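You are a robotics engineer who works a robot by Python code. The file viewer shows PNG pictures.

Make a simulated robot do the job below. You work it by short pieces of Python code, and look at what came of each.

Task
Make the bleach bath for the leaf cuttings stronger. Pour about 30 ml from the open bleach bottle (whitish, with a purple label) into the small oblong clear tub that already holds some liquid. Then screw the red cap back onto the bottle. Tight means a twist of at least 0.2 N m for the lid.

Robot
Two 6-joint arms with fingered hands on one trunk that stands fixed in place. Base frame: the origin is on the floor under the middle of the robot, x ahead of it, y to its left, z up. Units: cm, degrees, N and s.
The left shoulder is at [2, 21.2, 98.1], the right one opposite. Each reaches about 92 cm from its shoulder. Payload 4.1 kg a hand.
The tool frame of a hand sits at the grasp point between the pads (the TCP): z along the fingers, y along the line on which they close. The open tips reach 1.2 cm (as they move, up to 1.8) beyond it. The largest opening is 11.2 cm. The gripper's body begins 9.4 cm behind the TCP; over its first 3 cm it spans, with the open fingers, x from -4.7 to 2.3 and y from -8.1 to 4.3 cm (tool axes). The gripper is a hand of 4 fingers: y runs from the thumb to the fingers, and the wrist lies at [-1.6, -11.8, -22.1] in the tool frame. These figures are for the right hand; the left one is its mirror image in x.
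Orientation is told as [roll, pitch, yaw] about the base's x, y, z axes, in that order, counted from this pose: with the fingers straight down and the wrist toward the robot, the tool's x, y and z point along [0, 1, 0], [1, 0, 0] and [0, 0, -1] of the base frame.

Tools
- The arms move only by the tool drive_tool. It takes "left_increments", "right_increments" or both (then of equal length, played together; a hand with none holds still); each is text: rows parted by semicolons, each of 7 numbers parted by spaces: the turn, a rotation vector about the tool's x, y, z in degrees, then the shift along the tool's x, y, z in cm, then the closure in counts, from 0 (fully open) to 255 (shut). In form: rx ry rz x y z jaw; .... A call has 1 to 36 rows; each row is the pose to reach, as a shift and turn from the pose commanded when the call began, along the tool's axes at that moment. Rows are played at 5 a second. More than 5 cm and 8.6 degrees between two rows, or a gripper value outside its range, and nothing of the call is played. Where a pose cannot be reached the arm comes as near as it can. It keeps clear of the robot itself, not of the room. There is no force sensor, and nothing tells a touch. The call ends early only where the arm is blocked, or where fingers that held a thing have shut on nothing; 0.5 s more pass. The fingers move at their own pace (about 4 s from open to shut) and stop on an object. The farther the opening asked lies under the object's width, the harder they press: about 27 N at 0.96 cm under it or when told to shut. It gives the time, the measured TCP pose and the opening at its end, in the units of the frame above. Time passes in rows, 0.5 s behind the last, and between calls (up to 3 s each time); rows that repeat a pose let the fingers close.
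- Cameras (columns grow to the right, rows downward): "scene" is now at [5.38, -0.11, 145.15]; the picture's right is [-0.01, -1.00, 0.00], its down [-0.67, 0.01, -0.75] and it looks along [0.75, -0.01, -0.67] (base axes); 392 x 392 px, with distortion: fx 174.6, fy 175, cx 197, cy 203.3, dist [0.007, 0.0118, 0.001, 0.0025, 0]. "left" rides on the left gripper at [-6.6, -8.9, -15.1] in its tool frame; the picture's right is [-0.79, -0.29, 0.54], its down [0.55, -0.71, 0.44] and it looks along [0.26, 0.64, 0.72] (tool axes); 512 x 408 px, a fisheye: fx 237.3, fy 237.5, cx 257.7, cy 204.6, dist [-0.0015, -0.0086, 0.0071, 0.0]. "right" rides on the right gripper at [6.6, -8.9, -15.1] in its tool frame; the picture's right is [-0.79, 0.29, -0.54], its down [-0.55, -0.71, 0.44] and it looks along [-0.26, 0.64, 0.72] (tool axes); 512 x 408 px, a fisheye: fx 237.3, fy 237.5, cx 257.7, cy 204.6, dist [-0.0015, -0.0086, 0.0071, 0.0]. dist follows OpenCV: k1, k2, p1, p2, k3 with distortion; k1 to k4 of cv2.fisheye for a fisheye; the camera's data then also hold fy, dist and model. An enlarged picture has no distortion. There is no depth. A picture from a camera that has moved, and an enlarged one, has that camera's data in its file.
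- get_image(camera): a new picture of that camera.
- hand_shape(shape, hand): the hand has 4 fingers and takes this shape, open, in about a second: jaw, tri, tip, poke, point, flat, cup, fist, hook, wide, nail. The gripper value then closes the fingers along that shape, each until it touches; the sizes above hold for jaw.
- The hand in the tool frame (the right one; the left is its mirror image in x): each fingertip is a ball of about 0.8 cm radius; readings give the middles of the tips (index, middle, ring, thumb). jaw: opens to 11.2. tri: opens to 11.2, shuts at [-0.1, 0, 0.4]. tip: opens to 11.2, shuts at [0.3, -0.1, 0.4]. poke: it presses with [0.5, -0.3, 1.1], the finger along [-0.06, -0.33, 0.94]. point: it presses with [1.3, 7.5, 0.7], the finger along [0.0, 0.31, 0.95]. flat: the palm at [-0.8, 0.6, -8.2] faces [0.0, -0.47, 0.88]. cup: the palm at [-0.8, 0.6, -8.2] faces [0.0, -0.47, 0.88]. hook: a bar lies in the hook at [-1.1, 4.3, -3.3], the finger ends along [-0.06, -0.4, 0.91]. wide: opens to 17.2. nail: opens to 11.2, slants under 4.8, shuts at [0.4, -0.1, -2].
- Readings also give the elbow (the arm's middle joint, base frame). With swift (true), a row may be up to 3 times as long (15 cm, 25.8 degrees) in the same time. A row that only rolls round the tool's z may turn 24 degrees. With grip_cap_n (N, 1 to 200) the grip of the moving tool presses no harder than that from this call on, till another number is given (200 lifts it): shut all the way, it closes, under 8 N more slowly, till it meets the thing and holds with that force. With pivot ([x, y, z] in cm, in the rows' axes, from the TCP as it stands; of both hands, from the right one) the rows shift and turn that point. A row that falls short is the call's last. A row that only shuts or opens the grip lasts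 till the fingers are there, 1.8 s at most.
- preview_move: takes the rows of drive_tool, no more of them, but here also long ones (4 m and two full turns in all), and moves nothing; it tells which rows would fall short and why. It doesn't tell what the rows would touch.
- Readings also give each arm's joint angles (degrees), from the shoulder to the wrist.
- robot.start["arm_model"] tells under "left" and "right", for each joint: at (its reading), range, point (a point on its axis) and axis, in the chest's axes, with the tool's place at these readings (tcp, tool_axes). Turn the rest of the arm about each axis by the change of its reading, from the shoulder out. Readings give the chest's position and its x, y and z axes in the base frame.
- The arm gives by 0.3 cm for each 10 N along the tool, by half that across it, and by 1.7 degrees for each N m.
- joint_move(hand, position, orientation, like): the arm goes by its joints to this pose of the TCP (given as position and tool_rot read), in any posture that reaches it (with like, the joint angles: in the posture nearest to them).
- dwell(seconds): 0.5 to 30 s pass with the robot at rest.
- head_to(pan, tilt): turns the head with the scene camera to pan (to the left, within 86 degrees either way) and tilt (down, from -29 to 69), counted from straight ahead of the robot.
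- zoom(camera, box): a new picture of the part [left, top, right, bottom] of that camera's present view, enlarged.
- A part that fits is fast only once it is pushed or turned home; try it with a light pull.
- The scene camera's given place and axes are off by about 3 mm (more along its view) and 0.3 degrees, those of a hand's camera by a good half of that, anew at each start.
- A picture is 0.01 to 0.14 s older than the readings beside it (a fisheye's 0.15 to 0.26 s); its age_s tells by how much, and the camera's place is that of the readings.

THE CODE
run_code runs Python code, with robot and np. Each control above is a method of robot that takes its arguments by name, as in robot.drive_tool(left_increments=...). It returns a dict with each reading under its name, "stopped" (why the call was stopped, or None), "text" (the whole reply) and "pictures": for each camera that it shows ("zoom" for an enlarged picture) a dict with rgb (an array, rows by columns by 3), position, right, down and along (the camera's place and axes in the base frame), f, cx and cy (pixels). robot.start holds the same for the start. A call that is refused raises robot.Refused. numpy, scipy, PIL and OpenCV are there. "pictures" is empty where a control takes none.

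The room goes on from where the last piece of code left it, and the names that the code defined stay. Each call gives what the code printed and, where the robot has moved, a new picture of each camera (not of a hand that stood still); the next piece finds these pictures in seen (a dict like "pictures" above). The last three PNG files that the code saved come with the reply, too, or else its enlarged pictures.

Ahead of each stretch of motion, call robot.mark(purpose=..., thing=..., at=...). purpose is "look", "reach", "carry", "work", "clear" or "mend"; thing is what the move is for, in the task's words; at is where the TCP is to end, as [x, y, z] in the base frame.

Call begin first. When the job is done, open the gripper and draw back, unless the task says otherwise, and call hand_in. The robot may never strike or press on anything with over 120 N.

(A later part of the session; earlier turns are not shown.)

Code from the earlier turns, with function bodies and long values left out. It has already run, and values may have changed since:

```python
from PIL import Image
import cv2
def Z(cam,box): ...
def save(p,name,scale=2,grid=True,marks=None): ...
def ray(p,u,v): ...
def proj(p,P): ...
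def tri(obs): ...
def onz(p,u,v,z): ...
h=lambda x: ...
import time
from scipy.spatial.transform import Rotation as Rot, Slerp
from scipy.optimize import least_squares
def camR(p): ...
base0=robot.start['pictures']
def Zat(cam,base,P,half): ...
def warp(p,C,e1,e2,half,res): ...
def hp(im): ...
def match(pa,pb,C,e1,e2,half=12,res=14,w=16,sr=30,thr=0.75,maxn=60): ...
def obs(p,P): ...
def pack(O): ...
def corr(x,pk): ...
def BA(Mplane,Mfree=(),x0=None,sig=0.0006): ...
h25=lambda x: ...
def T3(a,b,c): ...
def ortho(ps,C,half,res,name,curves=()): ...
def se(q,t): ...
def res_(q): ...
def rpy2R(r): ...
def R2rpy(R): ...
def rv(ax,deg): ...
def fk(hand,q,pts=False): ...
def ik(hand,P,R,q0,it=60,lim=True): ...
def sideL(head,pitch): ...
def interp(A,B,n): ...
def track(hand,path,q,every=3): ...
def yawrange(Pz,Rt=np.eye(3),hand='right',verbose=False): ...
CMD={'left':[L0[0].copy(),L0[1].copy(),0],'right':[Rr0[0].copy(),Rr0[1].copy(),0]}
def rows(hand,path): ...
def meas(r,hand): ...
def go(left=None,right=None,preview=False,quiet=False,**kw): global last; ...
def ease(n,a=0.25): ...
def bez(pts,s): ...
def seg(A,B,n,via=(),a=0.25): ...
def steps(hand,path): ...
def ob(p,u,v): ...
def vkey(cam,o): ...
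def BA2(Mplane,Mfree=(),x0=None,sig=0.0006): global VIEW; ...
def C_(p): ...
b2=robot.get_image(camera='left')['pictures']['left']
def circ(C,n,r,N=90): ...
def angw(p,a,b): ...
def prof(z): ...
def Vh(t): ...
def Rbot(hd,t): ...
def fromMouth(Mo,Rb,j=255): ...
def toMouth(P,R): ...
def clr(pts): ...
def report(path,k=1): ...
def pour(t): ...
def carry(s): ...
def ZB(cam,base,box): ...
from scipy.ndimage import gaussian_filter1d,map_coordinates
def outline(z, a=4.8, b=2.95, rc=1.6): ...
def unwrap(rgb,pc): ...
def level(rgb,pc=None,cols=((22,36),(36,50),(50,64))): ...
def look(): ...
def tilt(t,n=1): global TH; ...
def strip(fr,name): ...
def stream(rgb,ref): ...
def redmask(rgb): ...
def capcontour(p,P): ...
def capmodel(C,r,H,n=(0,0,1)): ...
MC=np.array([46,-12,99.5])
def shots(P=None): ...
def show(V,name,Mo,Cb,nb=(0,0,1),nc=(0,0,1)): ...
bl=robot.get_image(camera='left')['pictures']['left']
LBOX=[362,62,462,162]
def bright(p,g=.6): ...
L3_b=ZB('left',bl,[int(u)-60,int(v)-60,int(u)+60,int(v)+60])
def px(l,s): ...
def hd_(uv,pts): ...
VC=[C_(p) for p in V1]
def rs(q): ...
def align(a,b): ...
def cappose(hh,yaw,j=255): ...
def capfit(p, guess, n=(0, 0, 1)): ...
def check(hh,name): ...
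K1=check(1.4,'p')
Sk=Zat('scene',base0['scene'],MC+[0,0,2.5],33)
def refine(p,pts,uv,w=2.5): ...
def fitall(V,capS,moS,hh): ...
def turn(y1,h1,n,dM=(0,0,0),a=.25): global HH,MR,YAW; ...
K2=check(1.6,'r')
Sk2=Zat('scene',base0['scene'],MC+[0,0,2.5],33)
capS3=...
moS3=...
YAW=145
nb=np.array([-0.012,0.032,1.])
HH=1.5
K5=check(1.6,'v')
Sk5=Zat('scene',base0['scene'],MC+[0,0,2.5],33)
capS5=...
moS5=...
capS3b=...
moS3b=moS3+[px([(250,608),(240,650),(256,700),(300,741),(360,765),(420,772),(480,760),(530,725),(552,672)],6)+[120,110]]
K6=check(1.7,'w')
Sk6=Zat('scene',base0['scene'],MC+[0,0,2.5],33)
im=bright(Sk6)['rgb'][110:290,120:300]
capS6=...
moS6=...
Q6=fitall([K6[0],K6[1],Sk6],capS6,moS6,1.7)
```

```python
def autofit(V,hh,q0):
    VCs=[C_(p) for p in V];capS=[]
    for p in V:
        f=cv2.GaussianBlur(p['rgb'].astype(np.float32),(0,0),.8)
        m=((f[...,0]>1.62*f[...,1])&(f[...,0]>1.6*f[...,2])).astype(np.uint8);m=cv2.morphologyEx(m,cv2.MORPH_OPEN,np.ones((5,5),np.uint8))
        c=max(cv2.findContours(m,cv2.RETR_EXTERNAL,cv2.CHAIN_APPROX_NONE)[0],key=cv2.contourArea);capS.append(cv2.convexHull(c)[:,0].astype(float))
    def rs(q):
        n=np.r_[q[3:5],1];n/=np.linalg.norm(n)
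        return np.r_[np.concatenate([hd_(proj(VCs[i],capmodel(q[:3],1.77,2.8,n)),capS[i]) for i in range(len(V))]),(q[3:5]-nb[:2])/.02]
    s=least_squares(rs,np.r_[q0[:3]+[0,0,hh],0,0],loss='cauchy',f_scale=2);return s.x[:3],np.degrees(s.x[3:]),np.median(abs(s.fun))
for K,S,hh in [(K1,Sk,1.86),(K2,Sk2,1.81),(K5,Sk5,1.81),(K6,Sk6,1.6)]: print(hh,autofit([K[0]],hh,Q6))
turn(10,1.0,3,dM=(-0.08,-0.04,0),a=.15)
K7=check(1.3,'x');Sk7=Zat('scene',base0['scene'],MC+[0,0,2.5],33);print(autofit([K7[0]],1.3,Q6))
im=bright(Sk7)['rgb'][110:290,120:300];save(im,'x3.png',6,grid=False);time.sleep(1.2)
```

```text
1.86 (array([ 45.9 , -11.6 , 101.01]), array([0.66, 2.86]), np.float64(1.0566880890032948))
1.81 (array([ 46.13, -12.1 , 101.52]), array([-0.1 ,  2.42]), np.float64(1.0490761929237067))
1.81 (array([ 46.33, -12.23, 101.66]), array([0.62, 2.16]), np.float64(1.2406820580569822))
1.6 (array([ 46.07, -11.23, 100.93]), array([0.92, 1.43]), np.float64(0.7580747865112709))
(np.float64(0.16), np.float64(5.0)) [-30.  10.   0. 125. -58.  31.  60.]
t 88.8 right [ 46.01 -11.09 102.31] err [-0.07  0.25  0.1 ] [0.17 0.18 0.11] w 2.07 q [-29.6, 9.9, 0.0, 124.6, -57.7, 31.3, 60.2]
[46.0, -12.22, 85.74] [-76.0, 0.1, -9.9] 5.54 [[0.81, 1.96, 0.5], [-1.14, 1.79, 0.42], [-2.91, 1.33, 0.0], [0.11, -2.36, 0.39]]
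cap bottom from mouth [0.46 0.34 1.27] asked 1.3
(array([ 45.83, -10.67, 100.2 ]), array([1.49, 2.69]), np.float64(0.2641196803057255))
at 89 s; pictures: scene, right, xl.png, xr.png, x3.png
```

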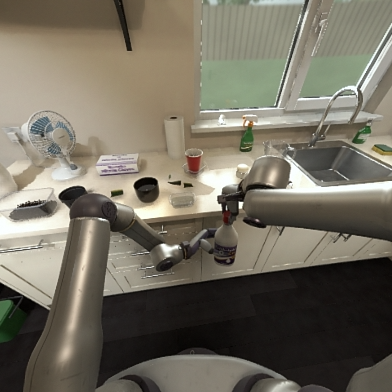

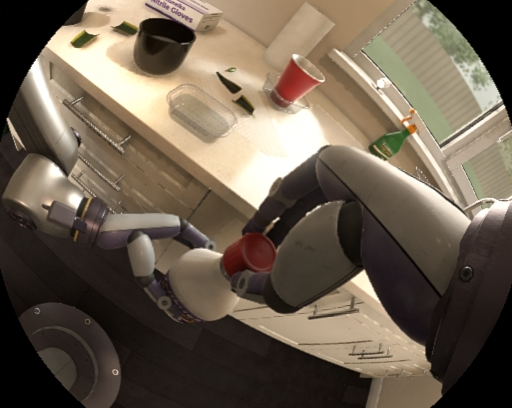

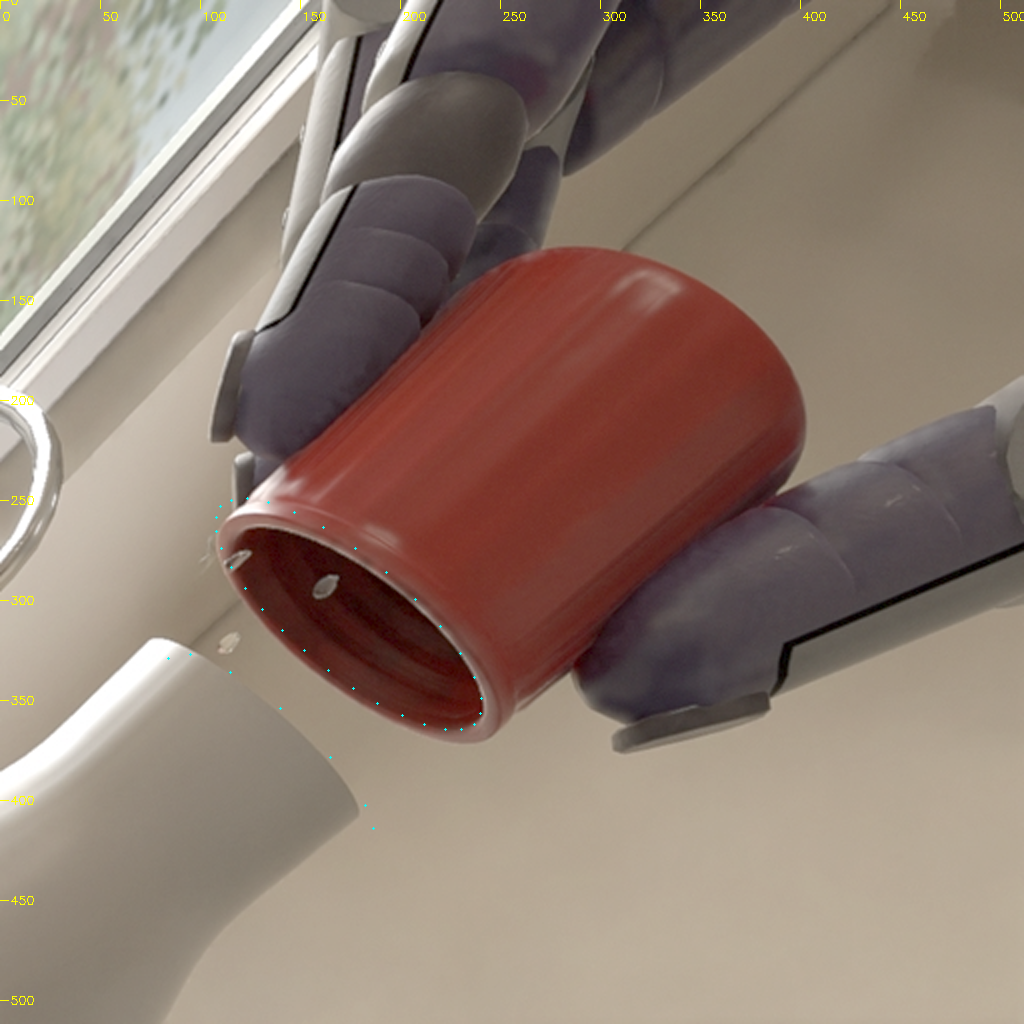

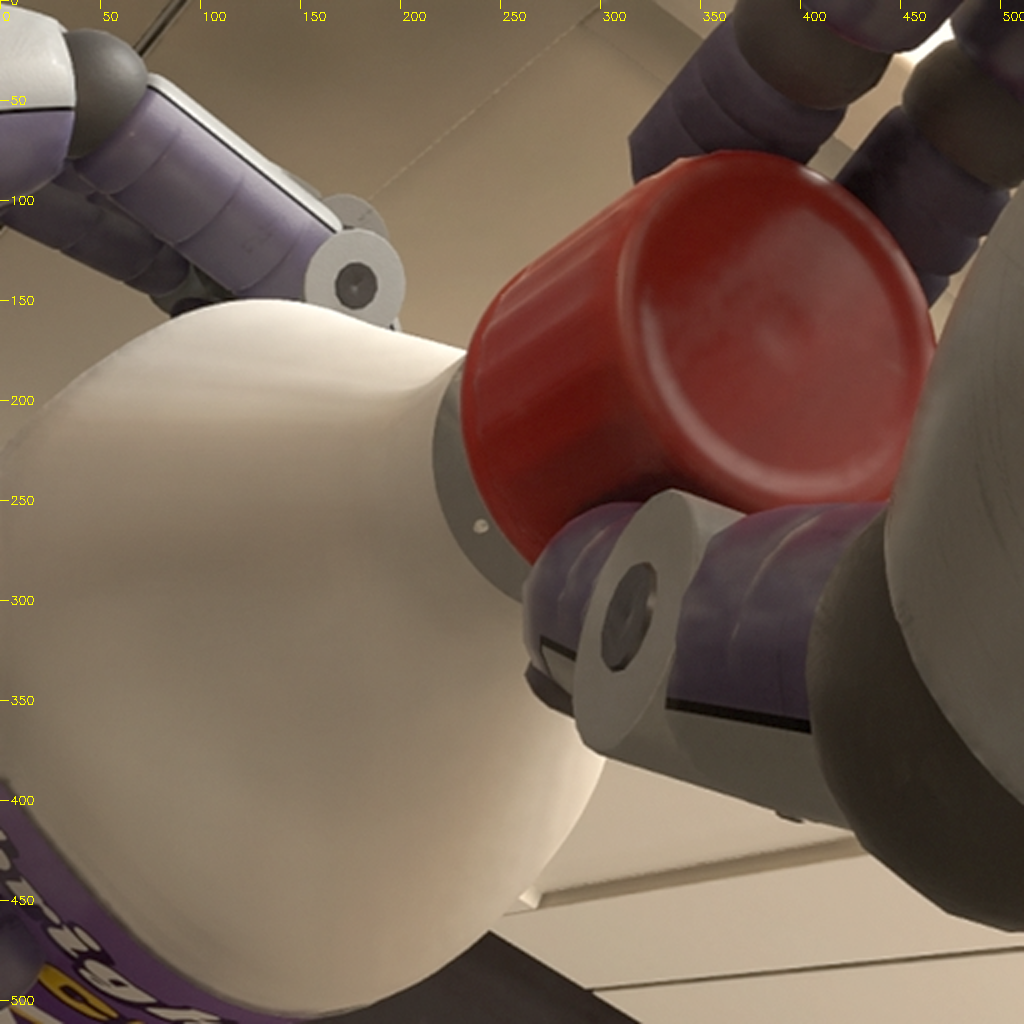

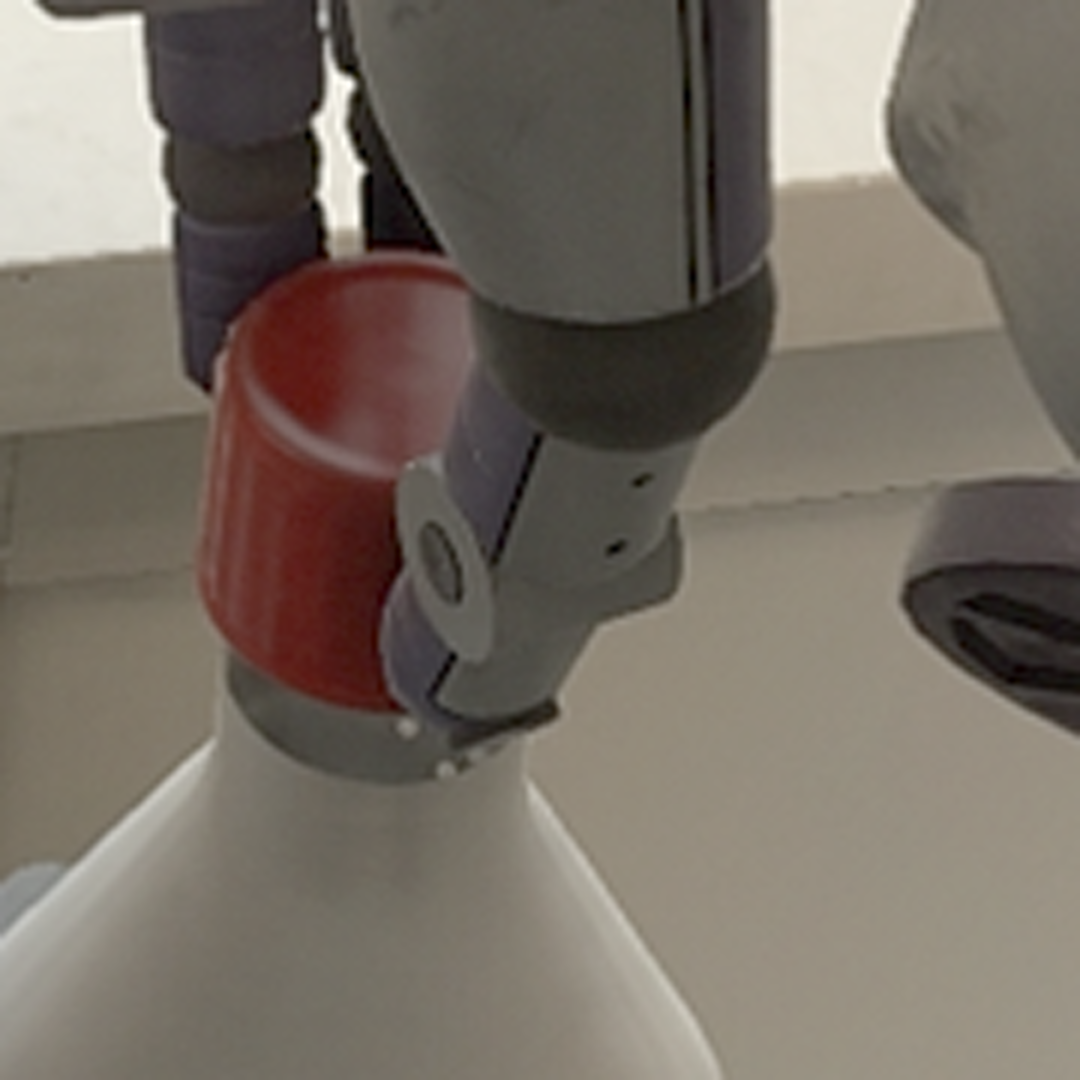

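```python
turn(0,-0.1,4,dM=(-0.05,-0.06,0),a=.15)
K8=check(0.2,'y');print(autofit([K8[0]],0.1,Q6))
```

```text
(np.float64(0.28), np.float64(2.54)) [-30.  11.   0. 128. -67.  35.  79.]
t 90.0 right [ 46.04 -11.39 101.15] err [-0.01  0.07  0.04] [0.07 0.01 0.01] w 2.07 q [-30.2, 10.9, 0.0, 127.7, -67.5, 35.2, 79.1]
[46.0, -12.23, 85.74] [-75.9, 0.0, -9.9] 5.54 [[0.81, 1.96, 0.5], [-1.14, 1.79, 0.42], [-2.91, 1.33, 0.0], [0.0, -2.43, 0.32]]
cap bottom from mouth [ 0.07  0.05 -0.14] asked 0.2
(array([ 46.32, -11.92,  99.66]), array([-1.09,  7.61]), np.float64(0.568845659935036))
at 90 s; pictures: scene, right, yl.png, yr.png
```

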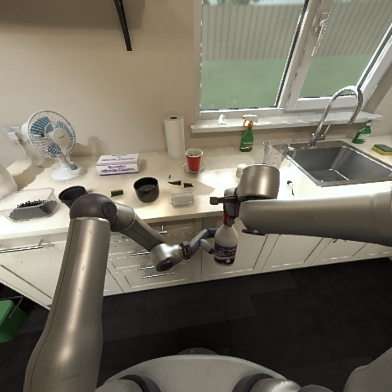

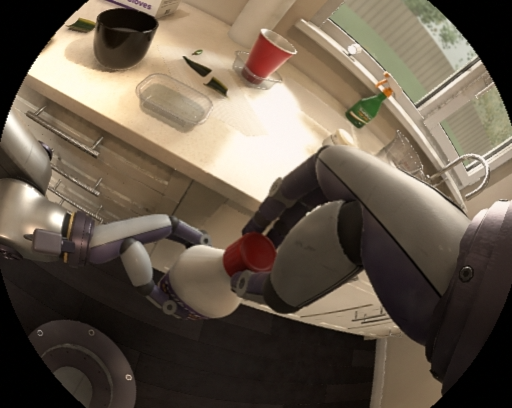

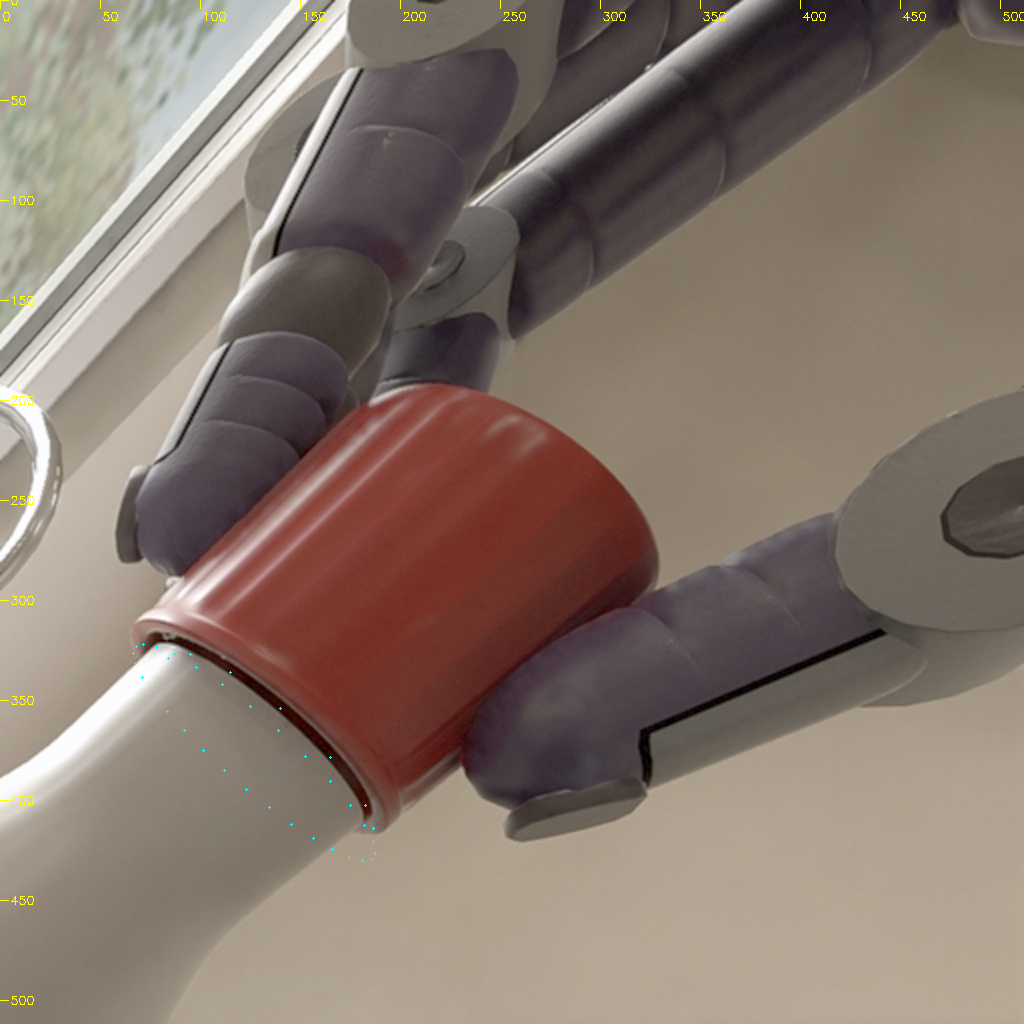

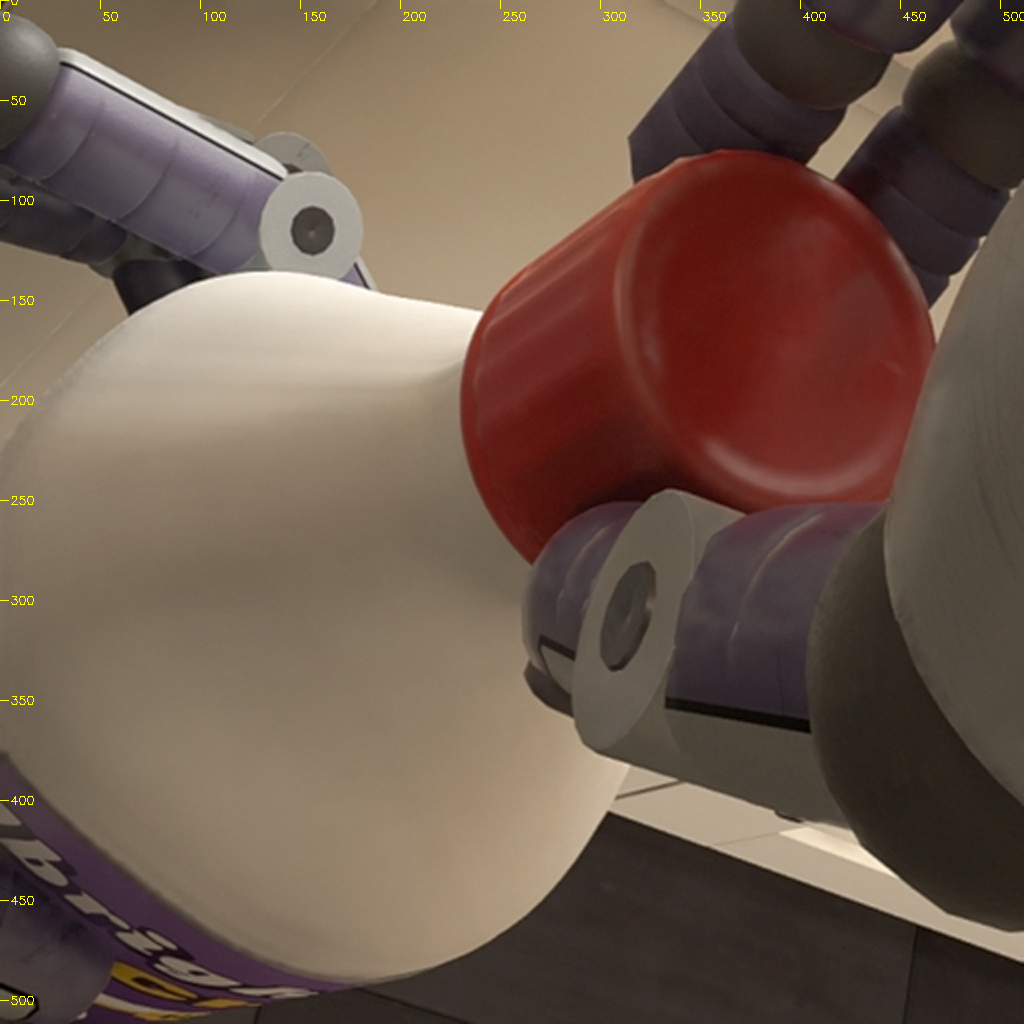

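```python
def captop(p):
    c=Q6[:3]+Q6[10:13];d=(VC[0]['position']-c)*[1,1,0];d/=np.linalg.norm(d);hs=np.arange(-1.2,2.4,.005)
    uv=proj(VC[0],c+1.55*d+np.outer(hs+2.78,nb));f=cv2.GaussianBlur(p['rgb'].astype(np.float32),(0,0),1)
    g=gaussian_filter1d(map_coordinates(np.log(f[...,0]+8)-np.log(f[...,1]+8),(uv[:,1],uv[:,0]),order=1,mode='nearest'),5,order=1);return round(hs[np.argmin(g)],3)
def check(name):
    zl=ZB('left',bl,LBOX);zr=ZB('right',None,[180,215,284,319])
    u,v=proj(b2,(67.2,-5.06,105.9))[0];zb=ZB('left',bl,[int(u)-60,int(v)-60,int(u)+60,int(v)+60])
    g=lambda p:hp(p['rgb']);r=cv2.matchTemplate(g(zb),g(L3_b)[350:500,200:400],cv2.TM_CCOEFF_NORMED);_,mx,_,loc=cv2.minMaxLoc(r)
    print('cap h',captop(zl),'asked',HH,'yaw',YAW,'label shift px',loc[0]-200,loc[1]-350,round(mx,2))
    Image.fromarray(np.hstack([cv2.resize(bright(p,.7)['rgb'],(660,660),interpolation=cv2.INTER_CUBIC) for p in(zl,zr,zb)])).save(name+'.png');time.sleep(1.2);return zl,zr,zb
print([captop(K[0]) for K in (K6,K7,K8)])
turn(-25,-0.6,4,a=.15)
K9=check('z')
```

```text
[np.float64(1.38), np.float64(1.025), np.float64(-0.17)]
(np.float64(0.13), np.float64(6.36)) [-36.  16.   0. 126. -68.  52. 105.]
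t 91.2 right [ 46.09 -11.48 100.69] err [0.05 0.08 0.08] [ 0.11 -0.26  0.3 ] w 2.07 q [-35.8, 15.5, 0.0, 125.9, -68.1, 51.8, 105.5]
[45.92, -12.17, 85.66] [-75.7, 0.3, -10.0] 5.54 [[0.81, 1.96, 0.5], [-1.14, 1.79, 0.42], [-2.91, 1.33, 0.0], [0.0, -2.43, 0.32]]
cap h -0.54 asked -0.6 yaw -25 label shift px -2 -2 0.92
at 91 s; pictures: scene, right, z.png
```

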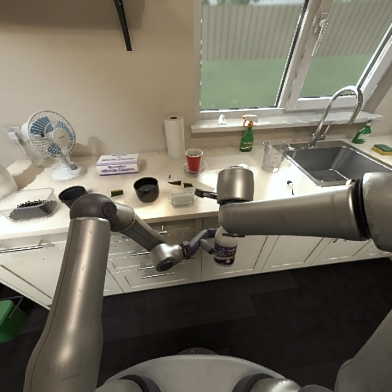

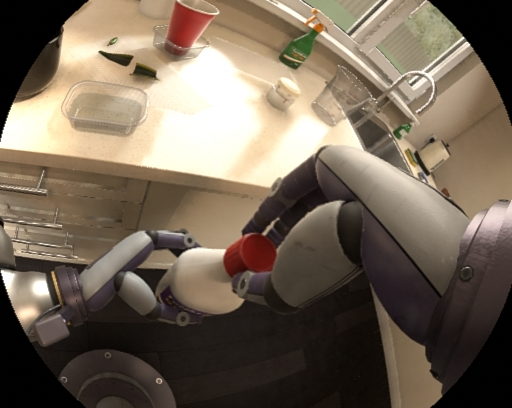

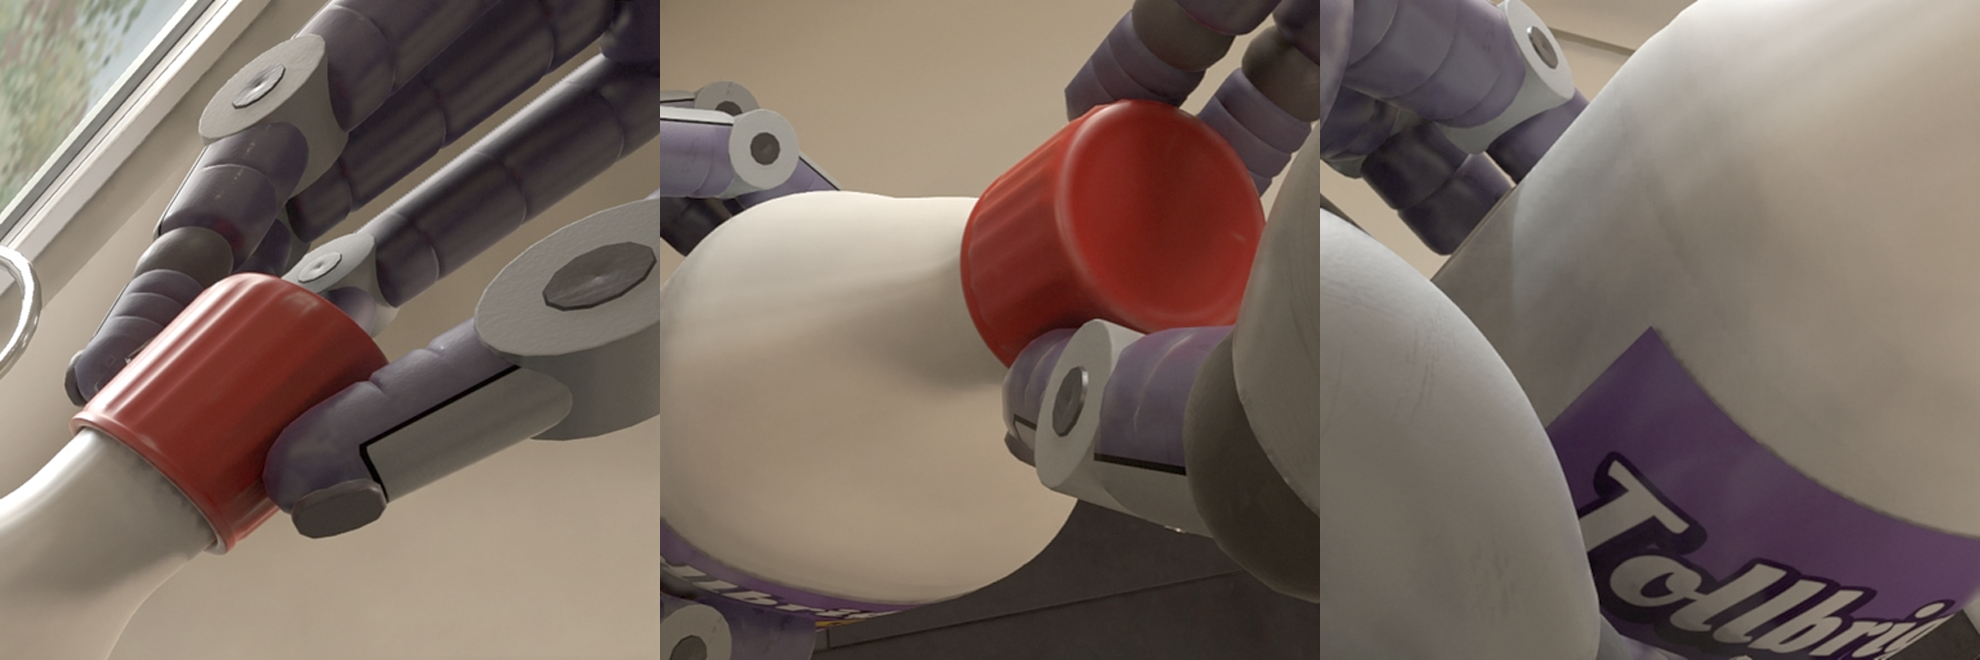

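```python
q_=track('right',[cappose(-0.9,y)[:2] for y in range(-30,-124,-4)],last['right_joint angles'],0);print(q_)
assert q_[5]<114.5 and q_[6]<171
turn(-122,-0.92,14,a=.15)
K10=check('aa')
```

```text
[-36.22  42.52   0.    79.65 -28.25 106.37 166.87]
(np.float64(0.04), np.float64(7.74)) [-36.  43.   0.  80. -28. 106. 167.]
t 94.5 right [ 45.75 -11.71 100.53] err [-0.04 -0.07  0.24] [-0.52  0.03  0.08] w 2.07 q [-36.3, 42.7, 0.0, 79.4, -28.6, 106.9, 166.9]
[45.94, -12.18, 85.64] [-75.7, 0.2, -9.9] 5.55 [[0.81, 1.96, 0.5], [-1.14, 1.79, 0.42], [-2.91, 1.33, 0.0], [-0.09, -2.46, 0.4]]
cap h -0.71 asked -0.92 yaw -122 label shift px -3 0 0.91
at 94 s; pictures: scene, right, aa.png
```

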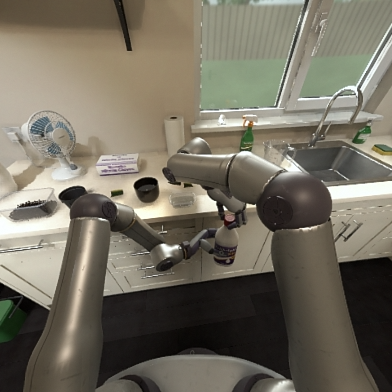

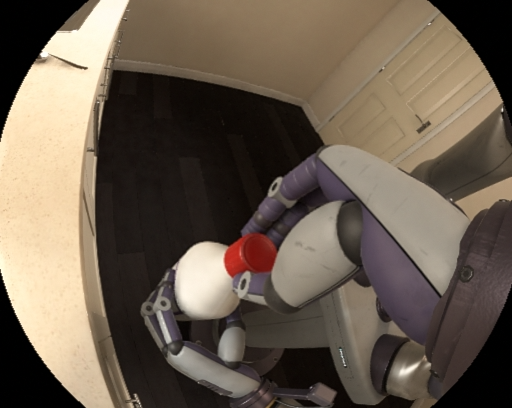

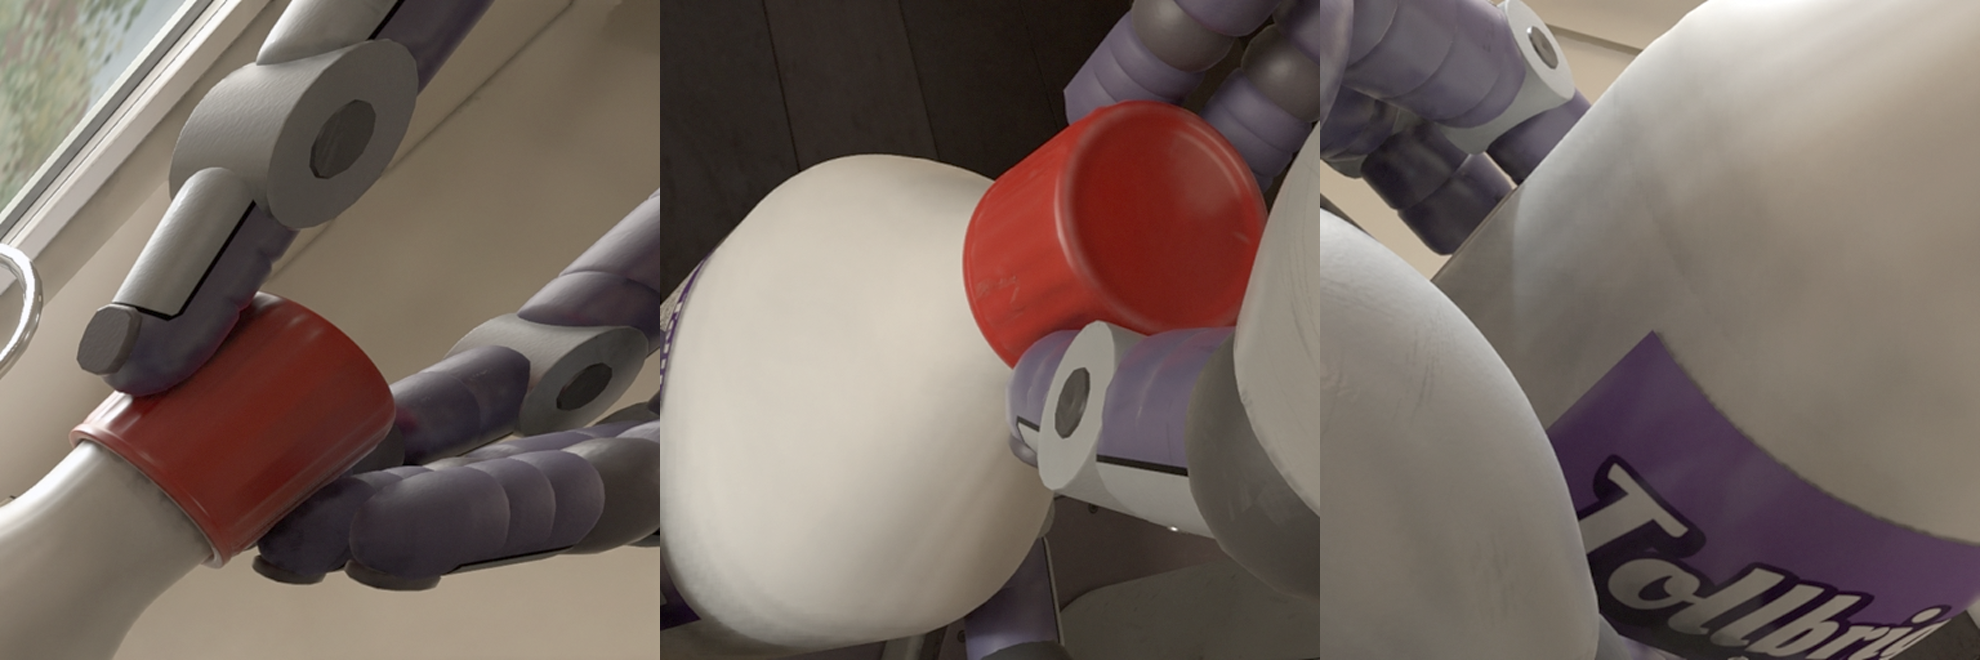

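```python
def regrip(y1,hh):
    global YAW,HH
    P,R,_=CMD['right'];dy=y1-YAW-12;n=int(np.ceil(dy/12.5))
    p=[(P,R,135)]+[(P,R@rv([0,0,1],-dy*s),135) for s in ease(n,.15)]
    T=cappose(hh,y1,150);p+=[(a,b,j) for (a,b),j in zip(interp(p[-1],T,2),(142,150))]+[(T[0],T[1],255)]
    print(steps('right',p),len(p));track('right',[x[:2] for x in p],last['right_joint angles'],4)
    pv=go(right=p,preview=True);assert 'every row is in reach' in pv['text']
    robot.mark(purpose='work',thing='screw the red cap onto the bottle (fresh grip)',at=T[0].tolist())
    r=go(right=p);YAW=y1;HH=hh;print(r['right_fingertips'],r['left_position'],r['left_tool_rot'])
regrip(140,-0.75)
K11=check('ab')
```

```text
(np.float64(0.16), np.float64(13.99)) 24
3 [ 45.8 -11.6 100.3] [-40.  36.  95. -40.  94. 150.] e0.00 d8 elb [ 21. -16. 130.] wr [ 44.   1. 122.]
7 [ 45.8 -11.6 100.3] [-39.  20. 124. -66.  63. 119.] e0.00 d9 elb [ 14. -23. 133.] wr [ 35.  -5. 122.]
11 [ 45.8 -11.6 100.3] [-26.   9. 131. -71.  23.  64.] e0.00 d21 elb [ 10. -30. 133.] wr [ 34. -16. 122.]
15 [ 45.8 -11.6 100.3] [-18.  18.  98.  13.  48. -65.] e0.00 d19 elb [ 16. -29. 132.] wr [ 43. -23. 123.]
19 [ 45.8 -11.6 100.3] [ -18.   34.   72.   14.   89. -106.] e0.00 d7 elb [ 25. -24. 128.] wr [ 53. -20. 123.]
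23 [ 45.7 -11.4 100.5] [ -20.   41.   62.   11.  102. -114.] e0.00 d0 elb [ 28. -21. 125.] wr [ 56. -16. 123.]
right hand would fall short: row 15, 16, 17, 18, 19, 20, 21, 22, 23, 24 (row 15: joint 6 at its end (1 is at the shoulder); short by 0.2 cm and 169.0 degrees; another posture of the arm reaches the last pose)
right fingertips at the last pose, as now bent (base frame): [[43.7, -10.7, 99.9], [45.0, -9.4, 99.9], [46.6, -8.3, 100.2], [47.6, -12.8, 100.2]]
Traceback (most recent call last):
  File "code51", line 11, in <module>
    regrip(140,-0.75)
    ~~~~~~^^^^^^^^^^^
  File "code51", line 8, in regrip
    pv=go(right=p,preview=True);assert 'every row is in reach' in pv['text']
                                       ^^^^^^^^^^^^^^^^^^^^^^^^^^^^^^^^^^^^^
AssertionError
at 94 s; pictures: scene
```

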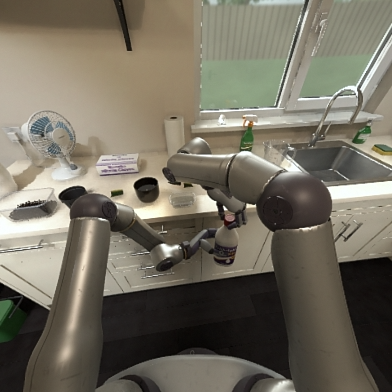

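```python
def rows(hand,path):
    P0,R0_,_=CMD[hand];out=[];prev=np.zeros(3)
    for P,R,j in path:
        r=np.degrees(Rot.from_matrix(R0_.T@R).as_rotvec());a=np.linalg.norm(r)
        if a>1:
            r2=r/a*(a-360)
            if np.linalg.norm(r2-prev)<np.linalg.norm(r-prev): r=r2
        prev=r;t=R0_.T@(np.array(P)-P0)
        out.append(' '.join('%.3f'%v for v in np.r_[r,t])+' %d'%round(j))
    return '; '.join(out)
regrip(140,-0.75)
K11=check('ab')
```

```text
(np.float64(0.16), np.float64(13.99)) 24
3 [ 45.8 -11.6 100.3] [-40.  36.  95. -40.  94. 150.] e0.00 d8 elb [ 21. -16. 130.] wr [ 44.   1. 122.]
7 [ 45.8 -11.6 100.3] [-39.  20. 124. -66.  63. 119.] e0.00 d9 elb [ 14. -23. 133.] wr [ 35.  -5. 122.]
11 [ 45.8 -11.6 100.3] [-26.   9. 131. -71.  23.  64.] e0.00 d21 elb [ 10. -30. 133.] wr [ 34. -16. 122.]
15 [ 45.8 -11.6 100.3] [-18.  18.  98.  13.  48. -65.] e0.00 d19 elb [ 16. -29. 132.] wr [ 43. -23. 123.]
19 [ 45.8 -11.6 100.3] [ -18.   34.   72.   14.   89. -106.] e0.00 d7 elb [ 25. -24. 128.] wr [ 53. -20. 123.]
23 [ 45.7 -11.4 100.5] [ -20.   41.   62.   11.  102. -114.] e0.00 d0 elb [ 28. -21. 125.] wr [ 56. -16. 123.]
every row is in reach
right fingertips at the last pose, as now bent (base frame): [[43.7, -10.7, 99.9], [45.0, -9.4, 99.9], [46.6, -8.3, 100.2], [47.6, -12.8, 100.2]]
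t 102.2 right [ 45.72 -11.43 100.41] err [-0.02 -0.06 -0.05] [ 0.03 -0.09  0.06] w 2.66 q [-19.9, 40.9, 0.0, 62.1, 11.3, 102.1, -114.3]
[[0.76, 2.13, 0.4], [-1.04, 2.25, 0.4], [-2.98, 1.72, 0.03], [0.0, -2.09, 0.36]] [46.06, -12.04, 85.7] [-76.0, -0.2, -9.8]
cap h -0.395 asked -0.75 yaw 140 label shift px -6 5 0.81
at 102 s; pictures: scene, right, ab.png
```

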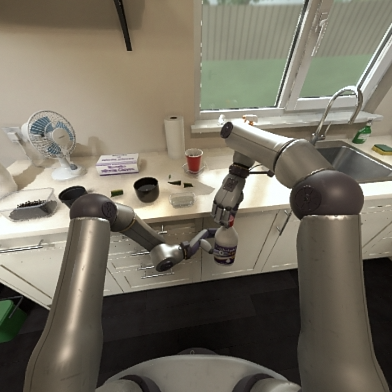

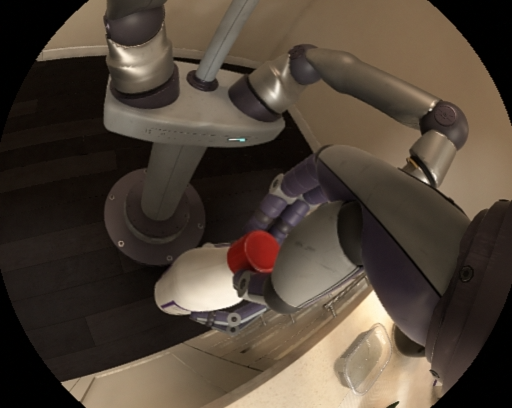

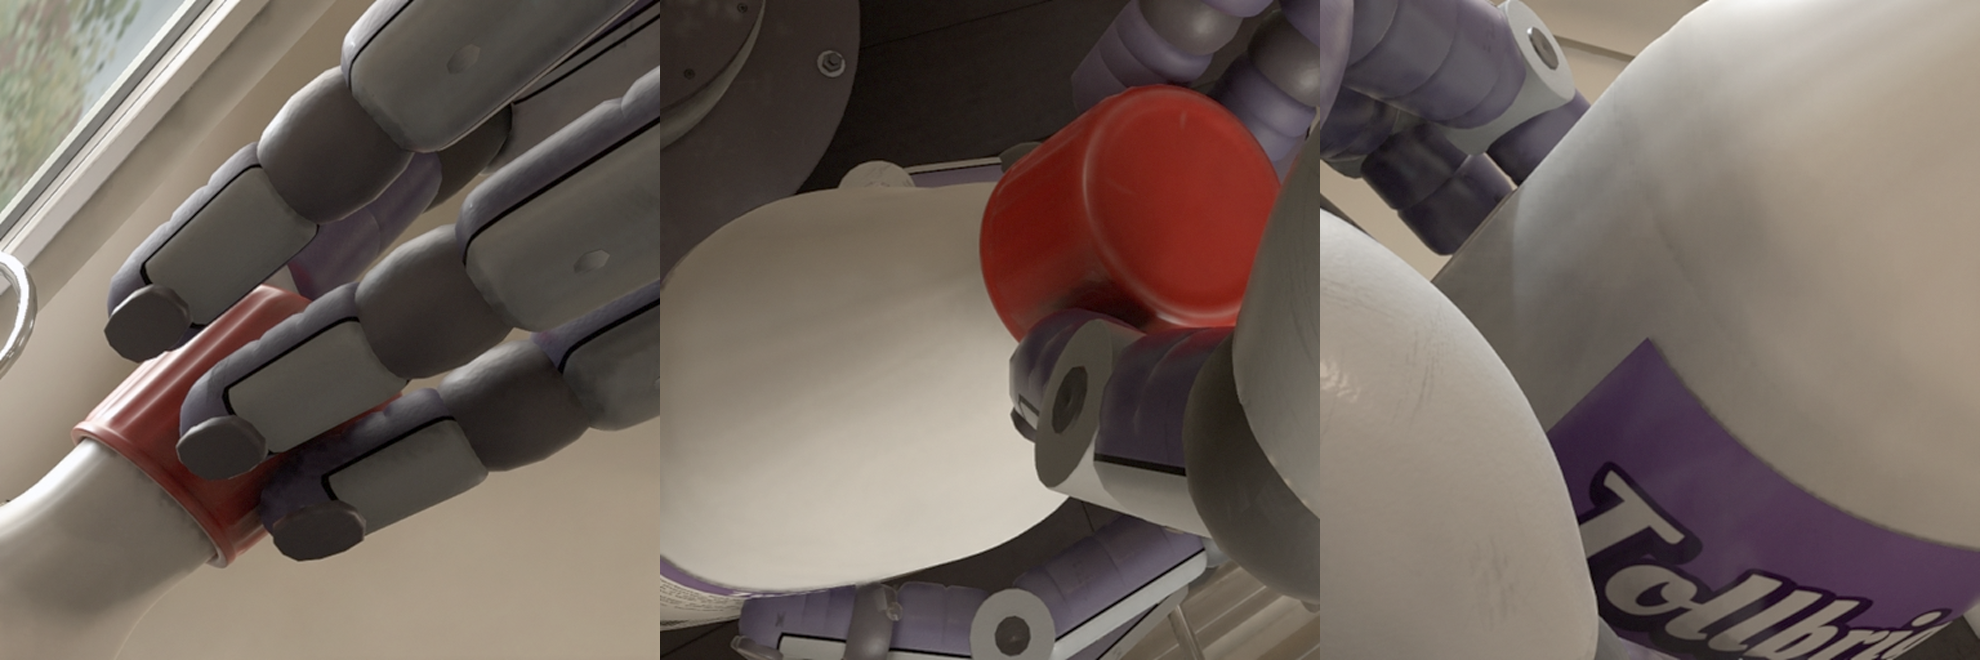

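```python
captool=np.array([-0.08,0.1,1.65]);MR=CMD['right'][0]+CMD['right'][1]@captool-nb*HH
turn(-40,-1.1,24,dM=(0.15,-0.15,0),a=.12)
K12=check('ac')
```

```text
(np.float64(0.02), np.float64(8.2)) [-39.  20.   0. 122. -63.  62. 117.]
t 107.5 right [ 45.74 -11.21 100.23] err [-0.09  0.18  0.13] [ 0.03 -0.02  0.89] w 2.56 q [-38.8, 19.7, 0.0, 122.6, -63.3, 61.4, 117.1]
[45.92, -12.11, 85.76] [-75.8, 0.1, -10.7] 5.55 [[0.78, 1.9, 0.36], [-1.16, 2.35, 0.38], [-2.98, 1.72, 0.03], [-0.74, -2.22, 0.21]]
cap h -0.94 asked -1.1 yaw -40 label shift px -4 0 0.78
at 107 s; pictures: scene, right, ac.png
```

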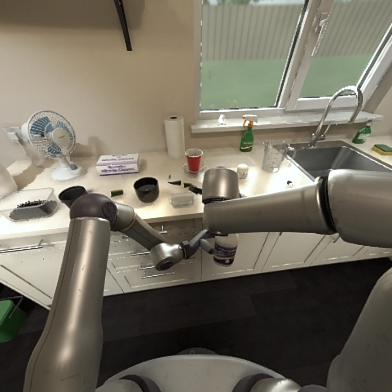

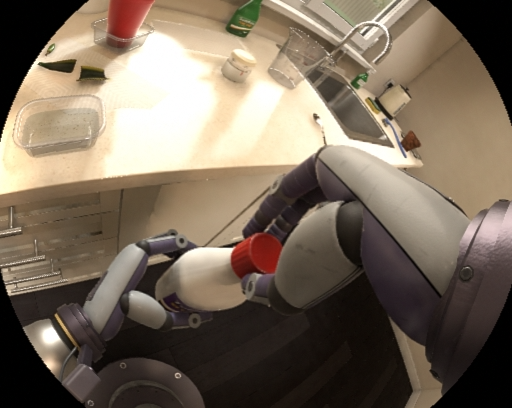

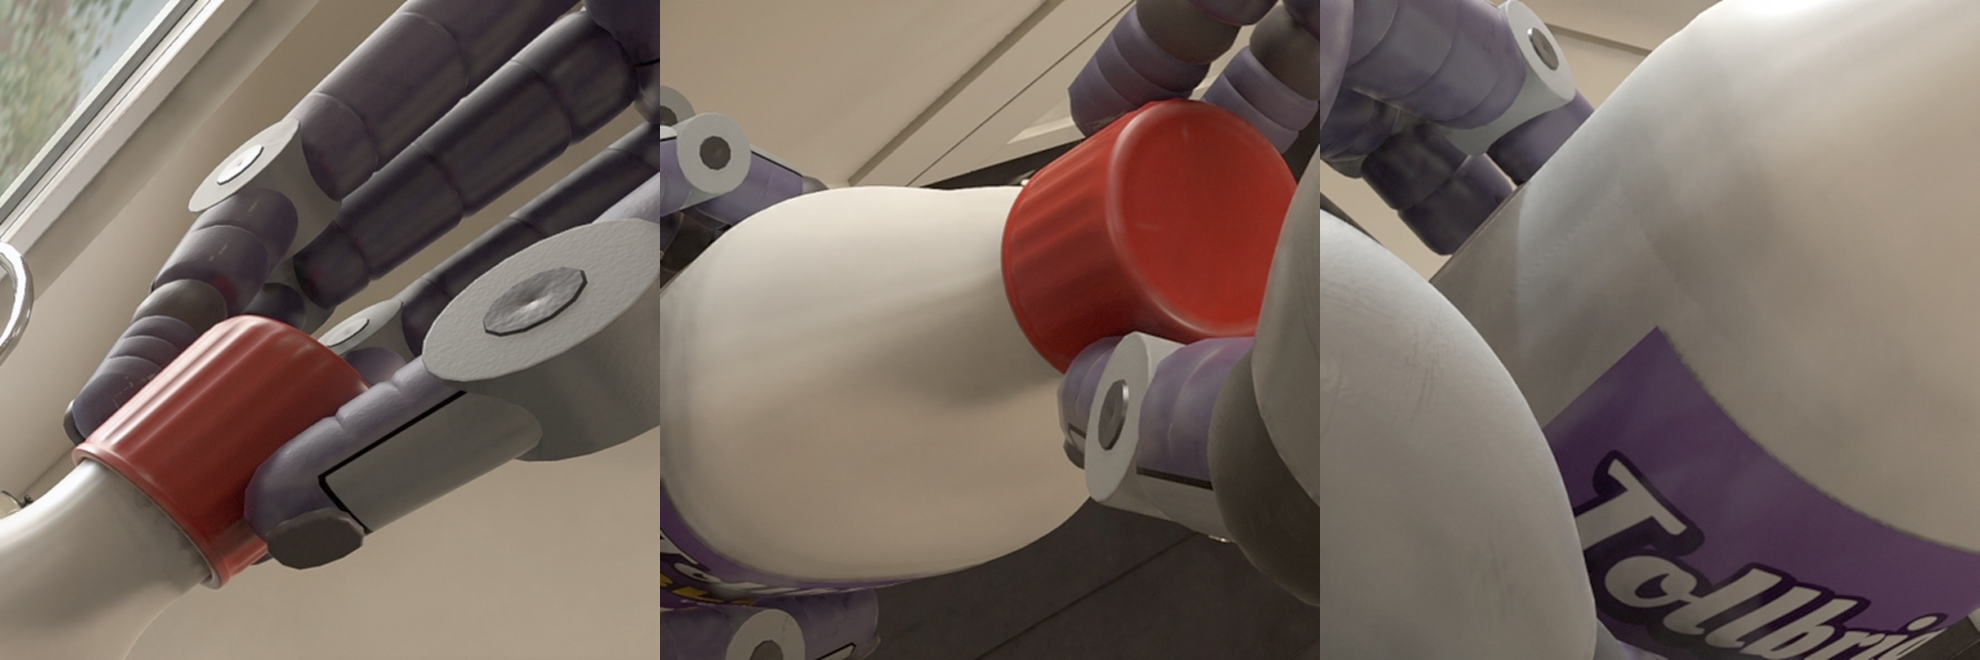

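```python
turn(-48,-1.05,3,a=.15)
K13=check('ad')
def enh(p,box):
    g=p['rgb'][box[1]:box[3],box[0]:box[2]].astype(np.float32).mean(2);d=cv2.GaussianBlur(g,(0,0),.8)-cv2.GaussianBlur(g,(0,0),6)
    return cv2.resize(np.clip(128+d*16,0,255).astype(np.uint8),(600,600),interpolation=cv2.INTER_CUBIC)
Image.fromarray(np.vstack([np.hstack([enh(K[1],(240,50,510,320)) for K in(K11,K12,K13)]),np.hstack([enh(K[0],(40,210,310,480)) for K in(K11,K12,K13)])])).save('ae.png');time.sleep(1.2)
```

```text
(np.float64(0.02), np.float64(2.67)) [-40.  22.   0. 119. -59.  67. 122.]
t 108.6 right [ 45.97 -11.38 100.05] err [ 0.13  0.01 -0.1 ] [-0.15 -0.09 -0.11] w 1.57 q [-39.8, 22.5, 0.0, 119.2, -59.8, 67.1, 122.9]
[46.1, -12.13, 85.84] [-75.8, -1.2, -9.8] 5.54 [[0.66, 0.92, 0.2], [-1.07, 1.35, 0.21], [-3.06, 1.4, -0.02], [1.18, 0.21, -0.46]]
cap h -1.045 asked -1.05 yaw -48 label shift px 21 12 0.23
at 109 s; pictures: scene, right, ad.png, ae.png
```

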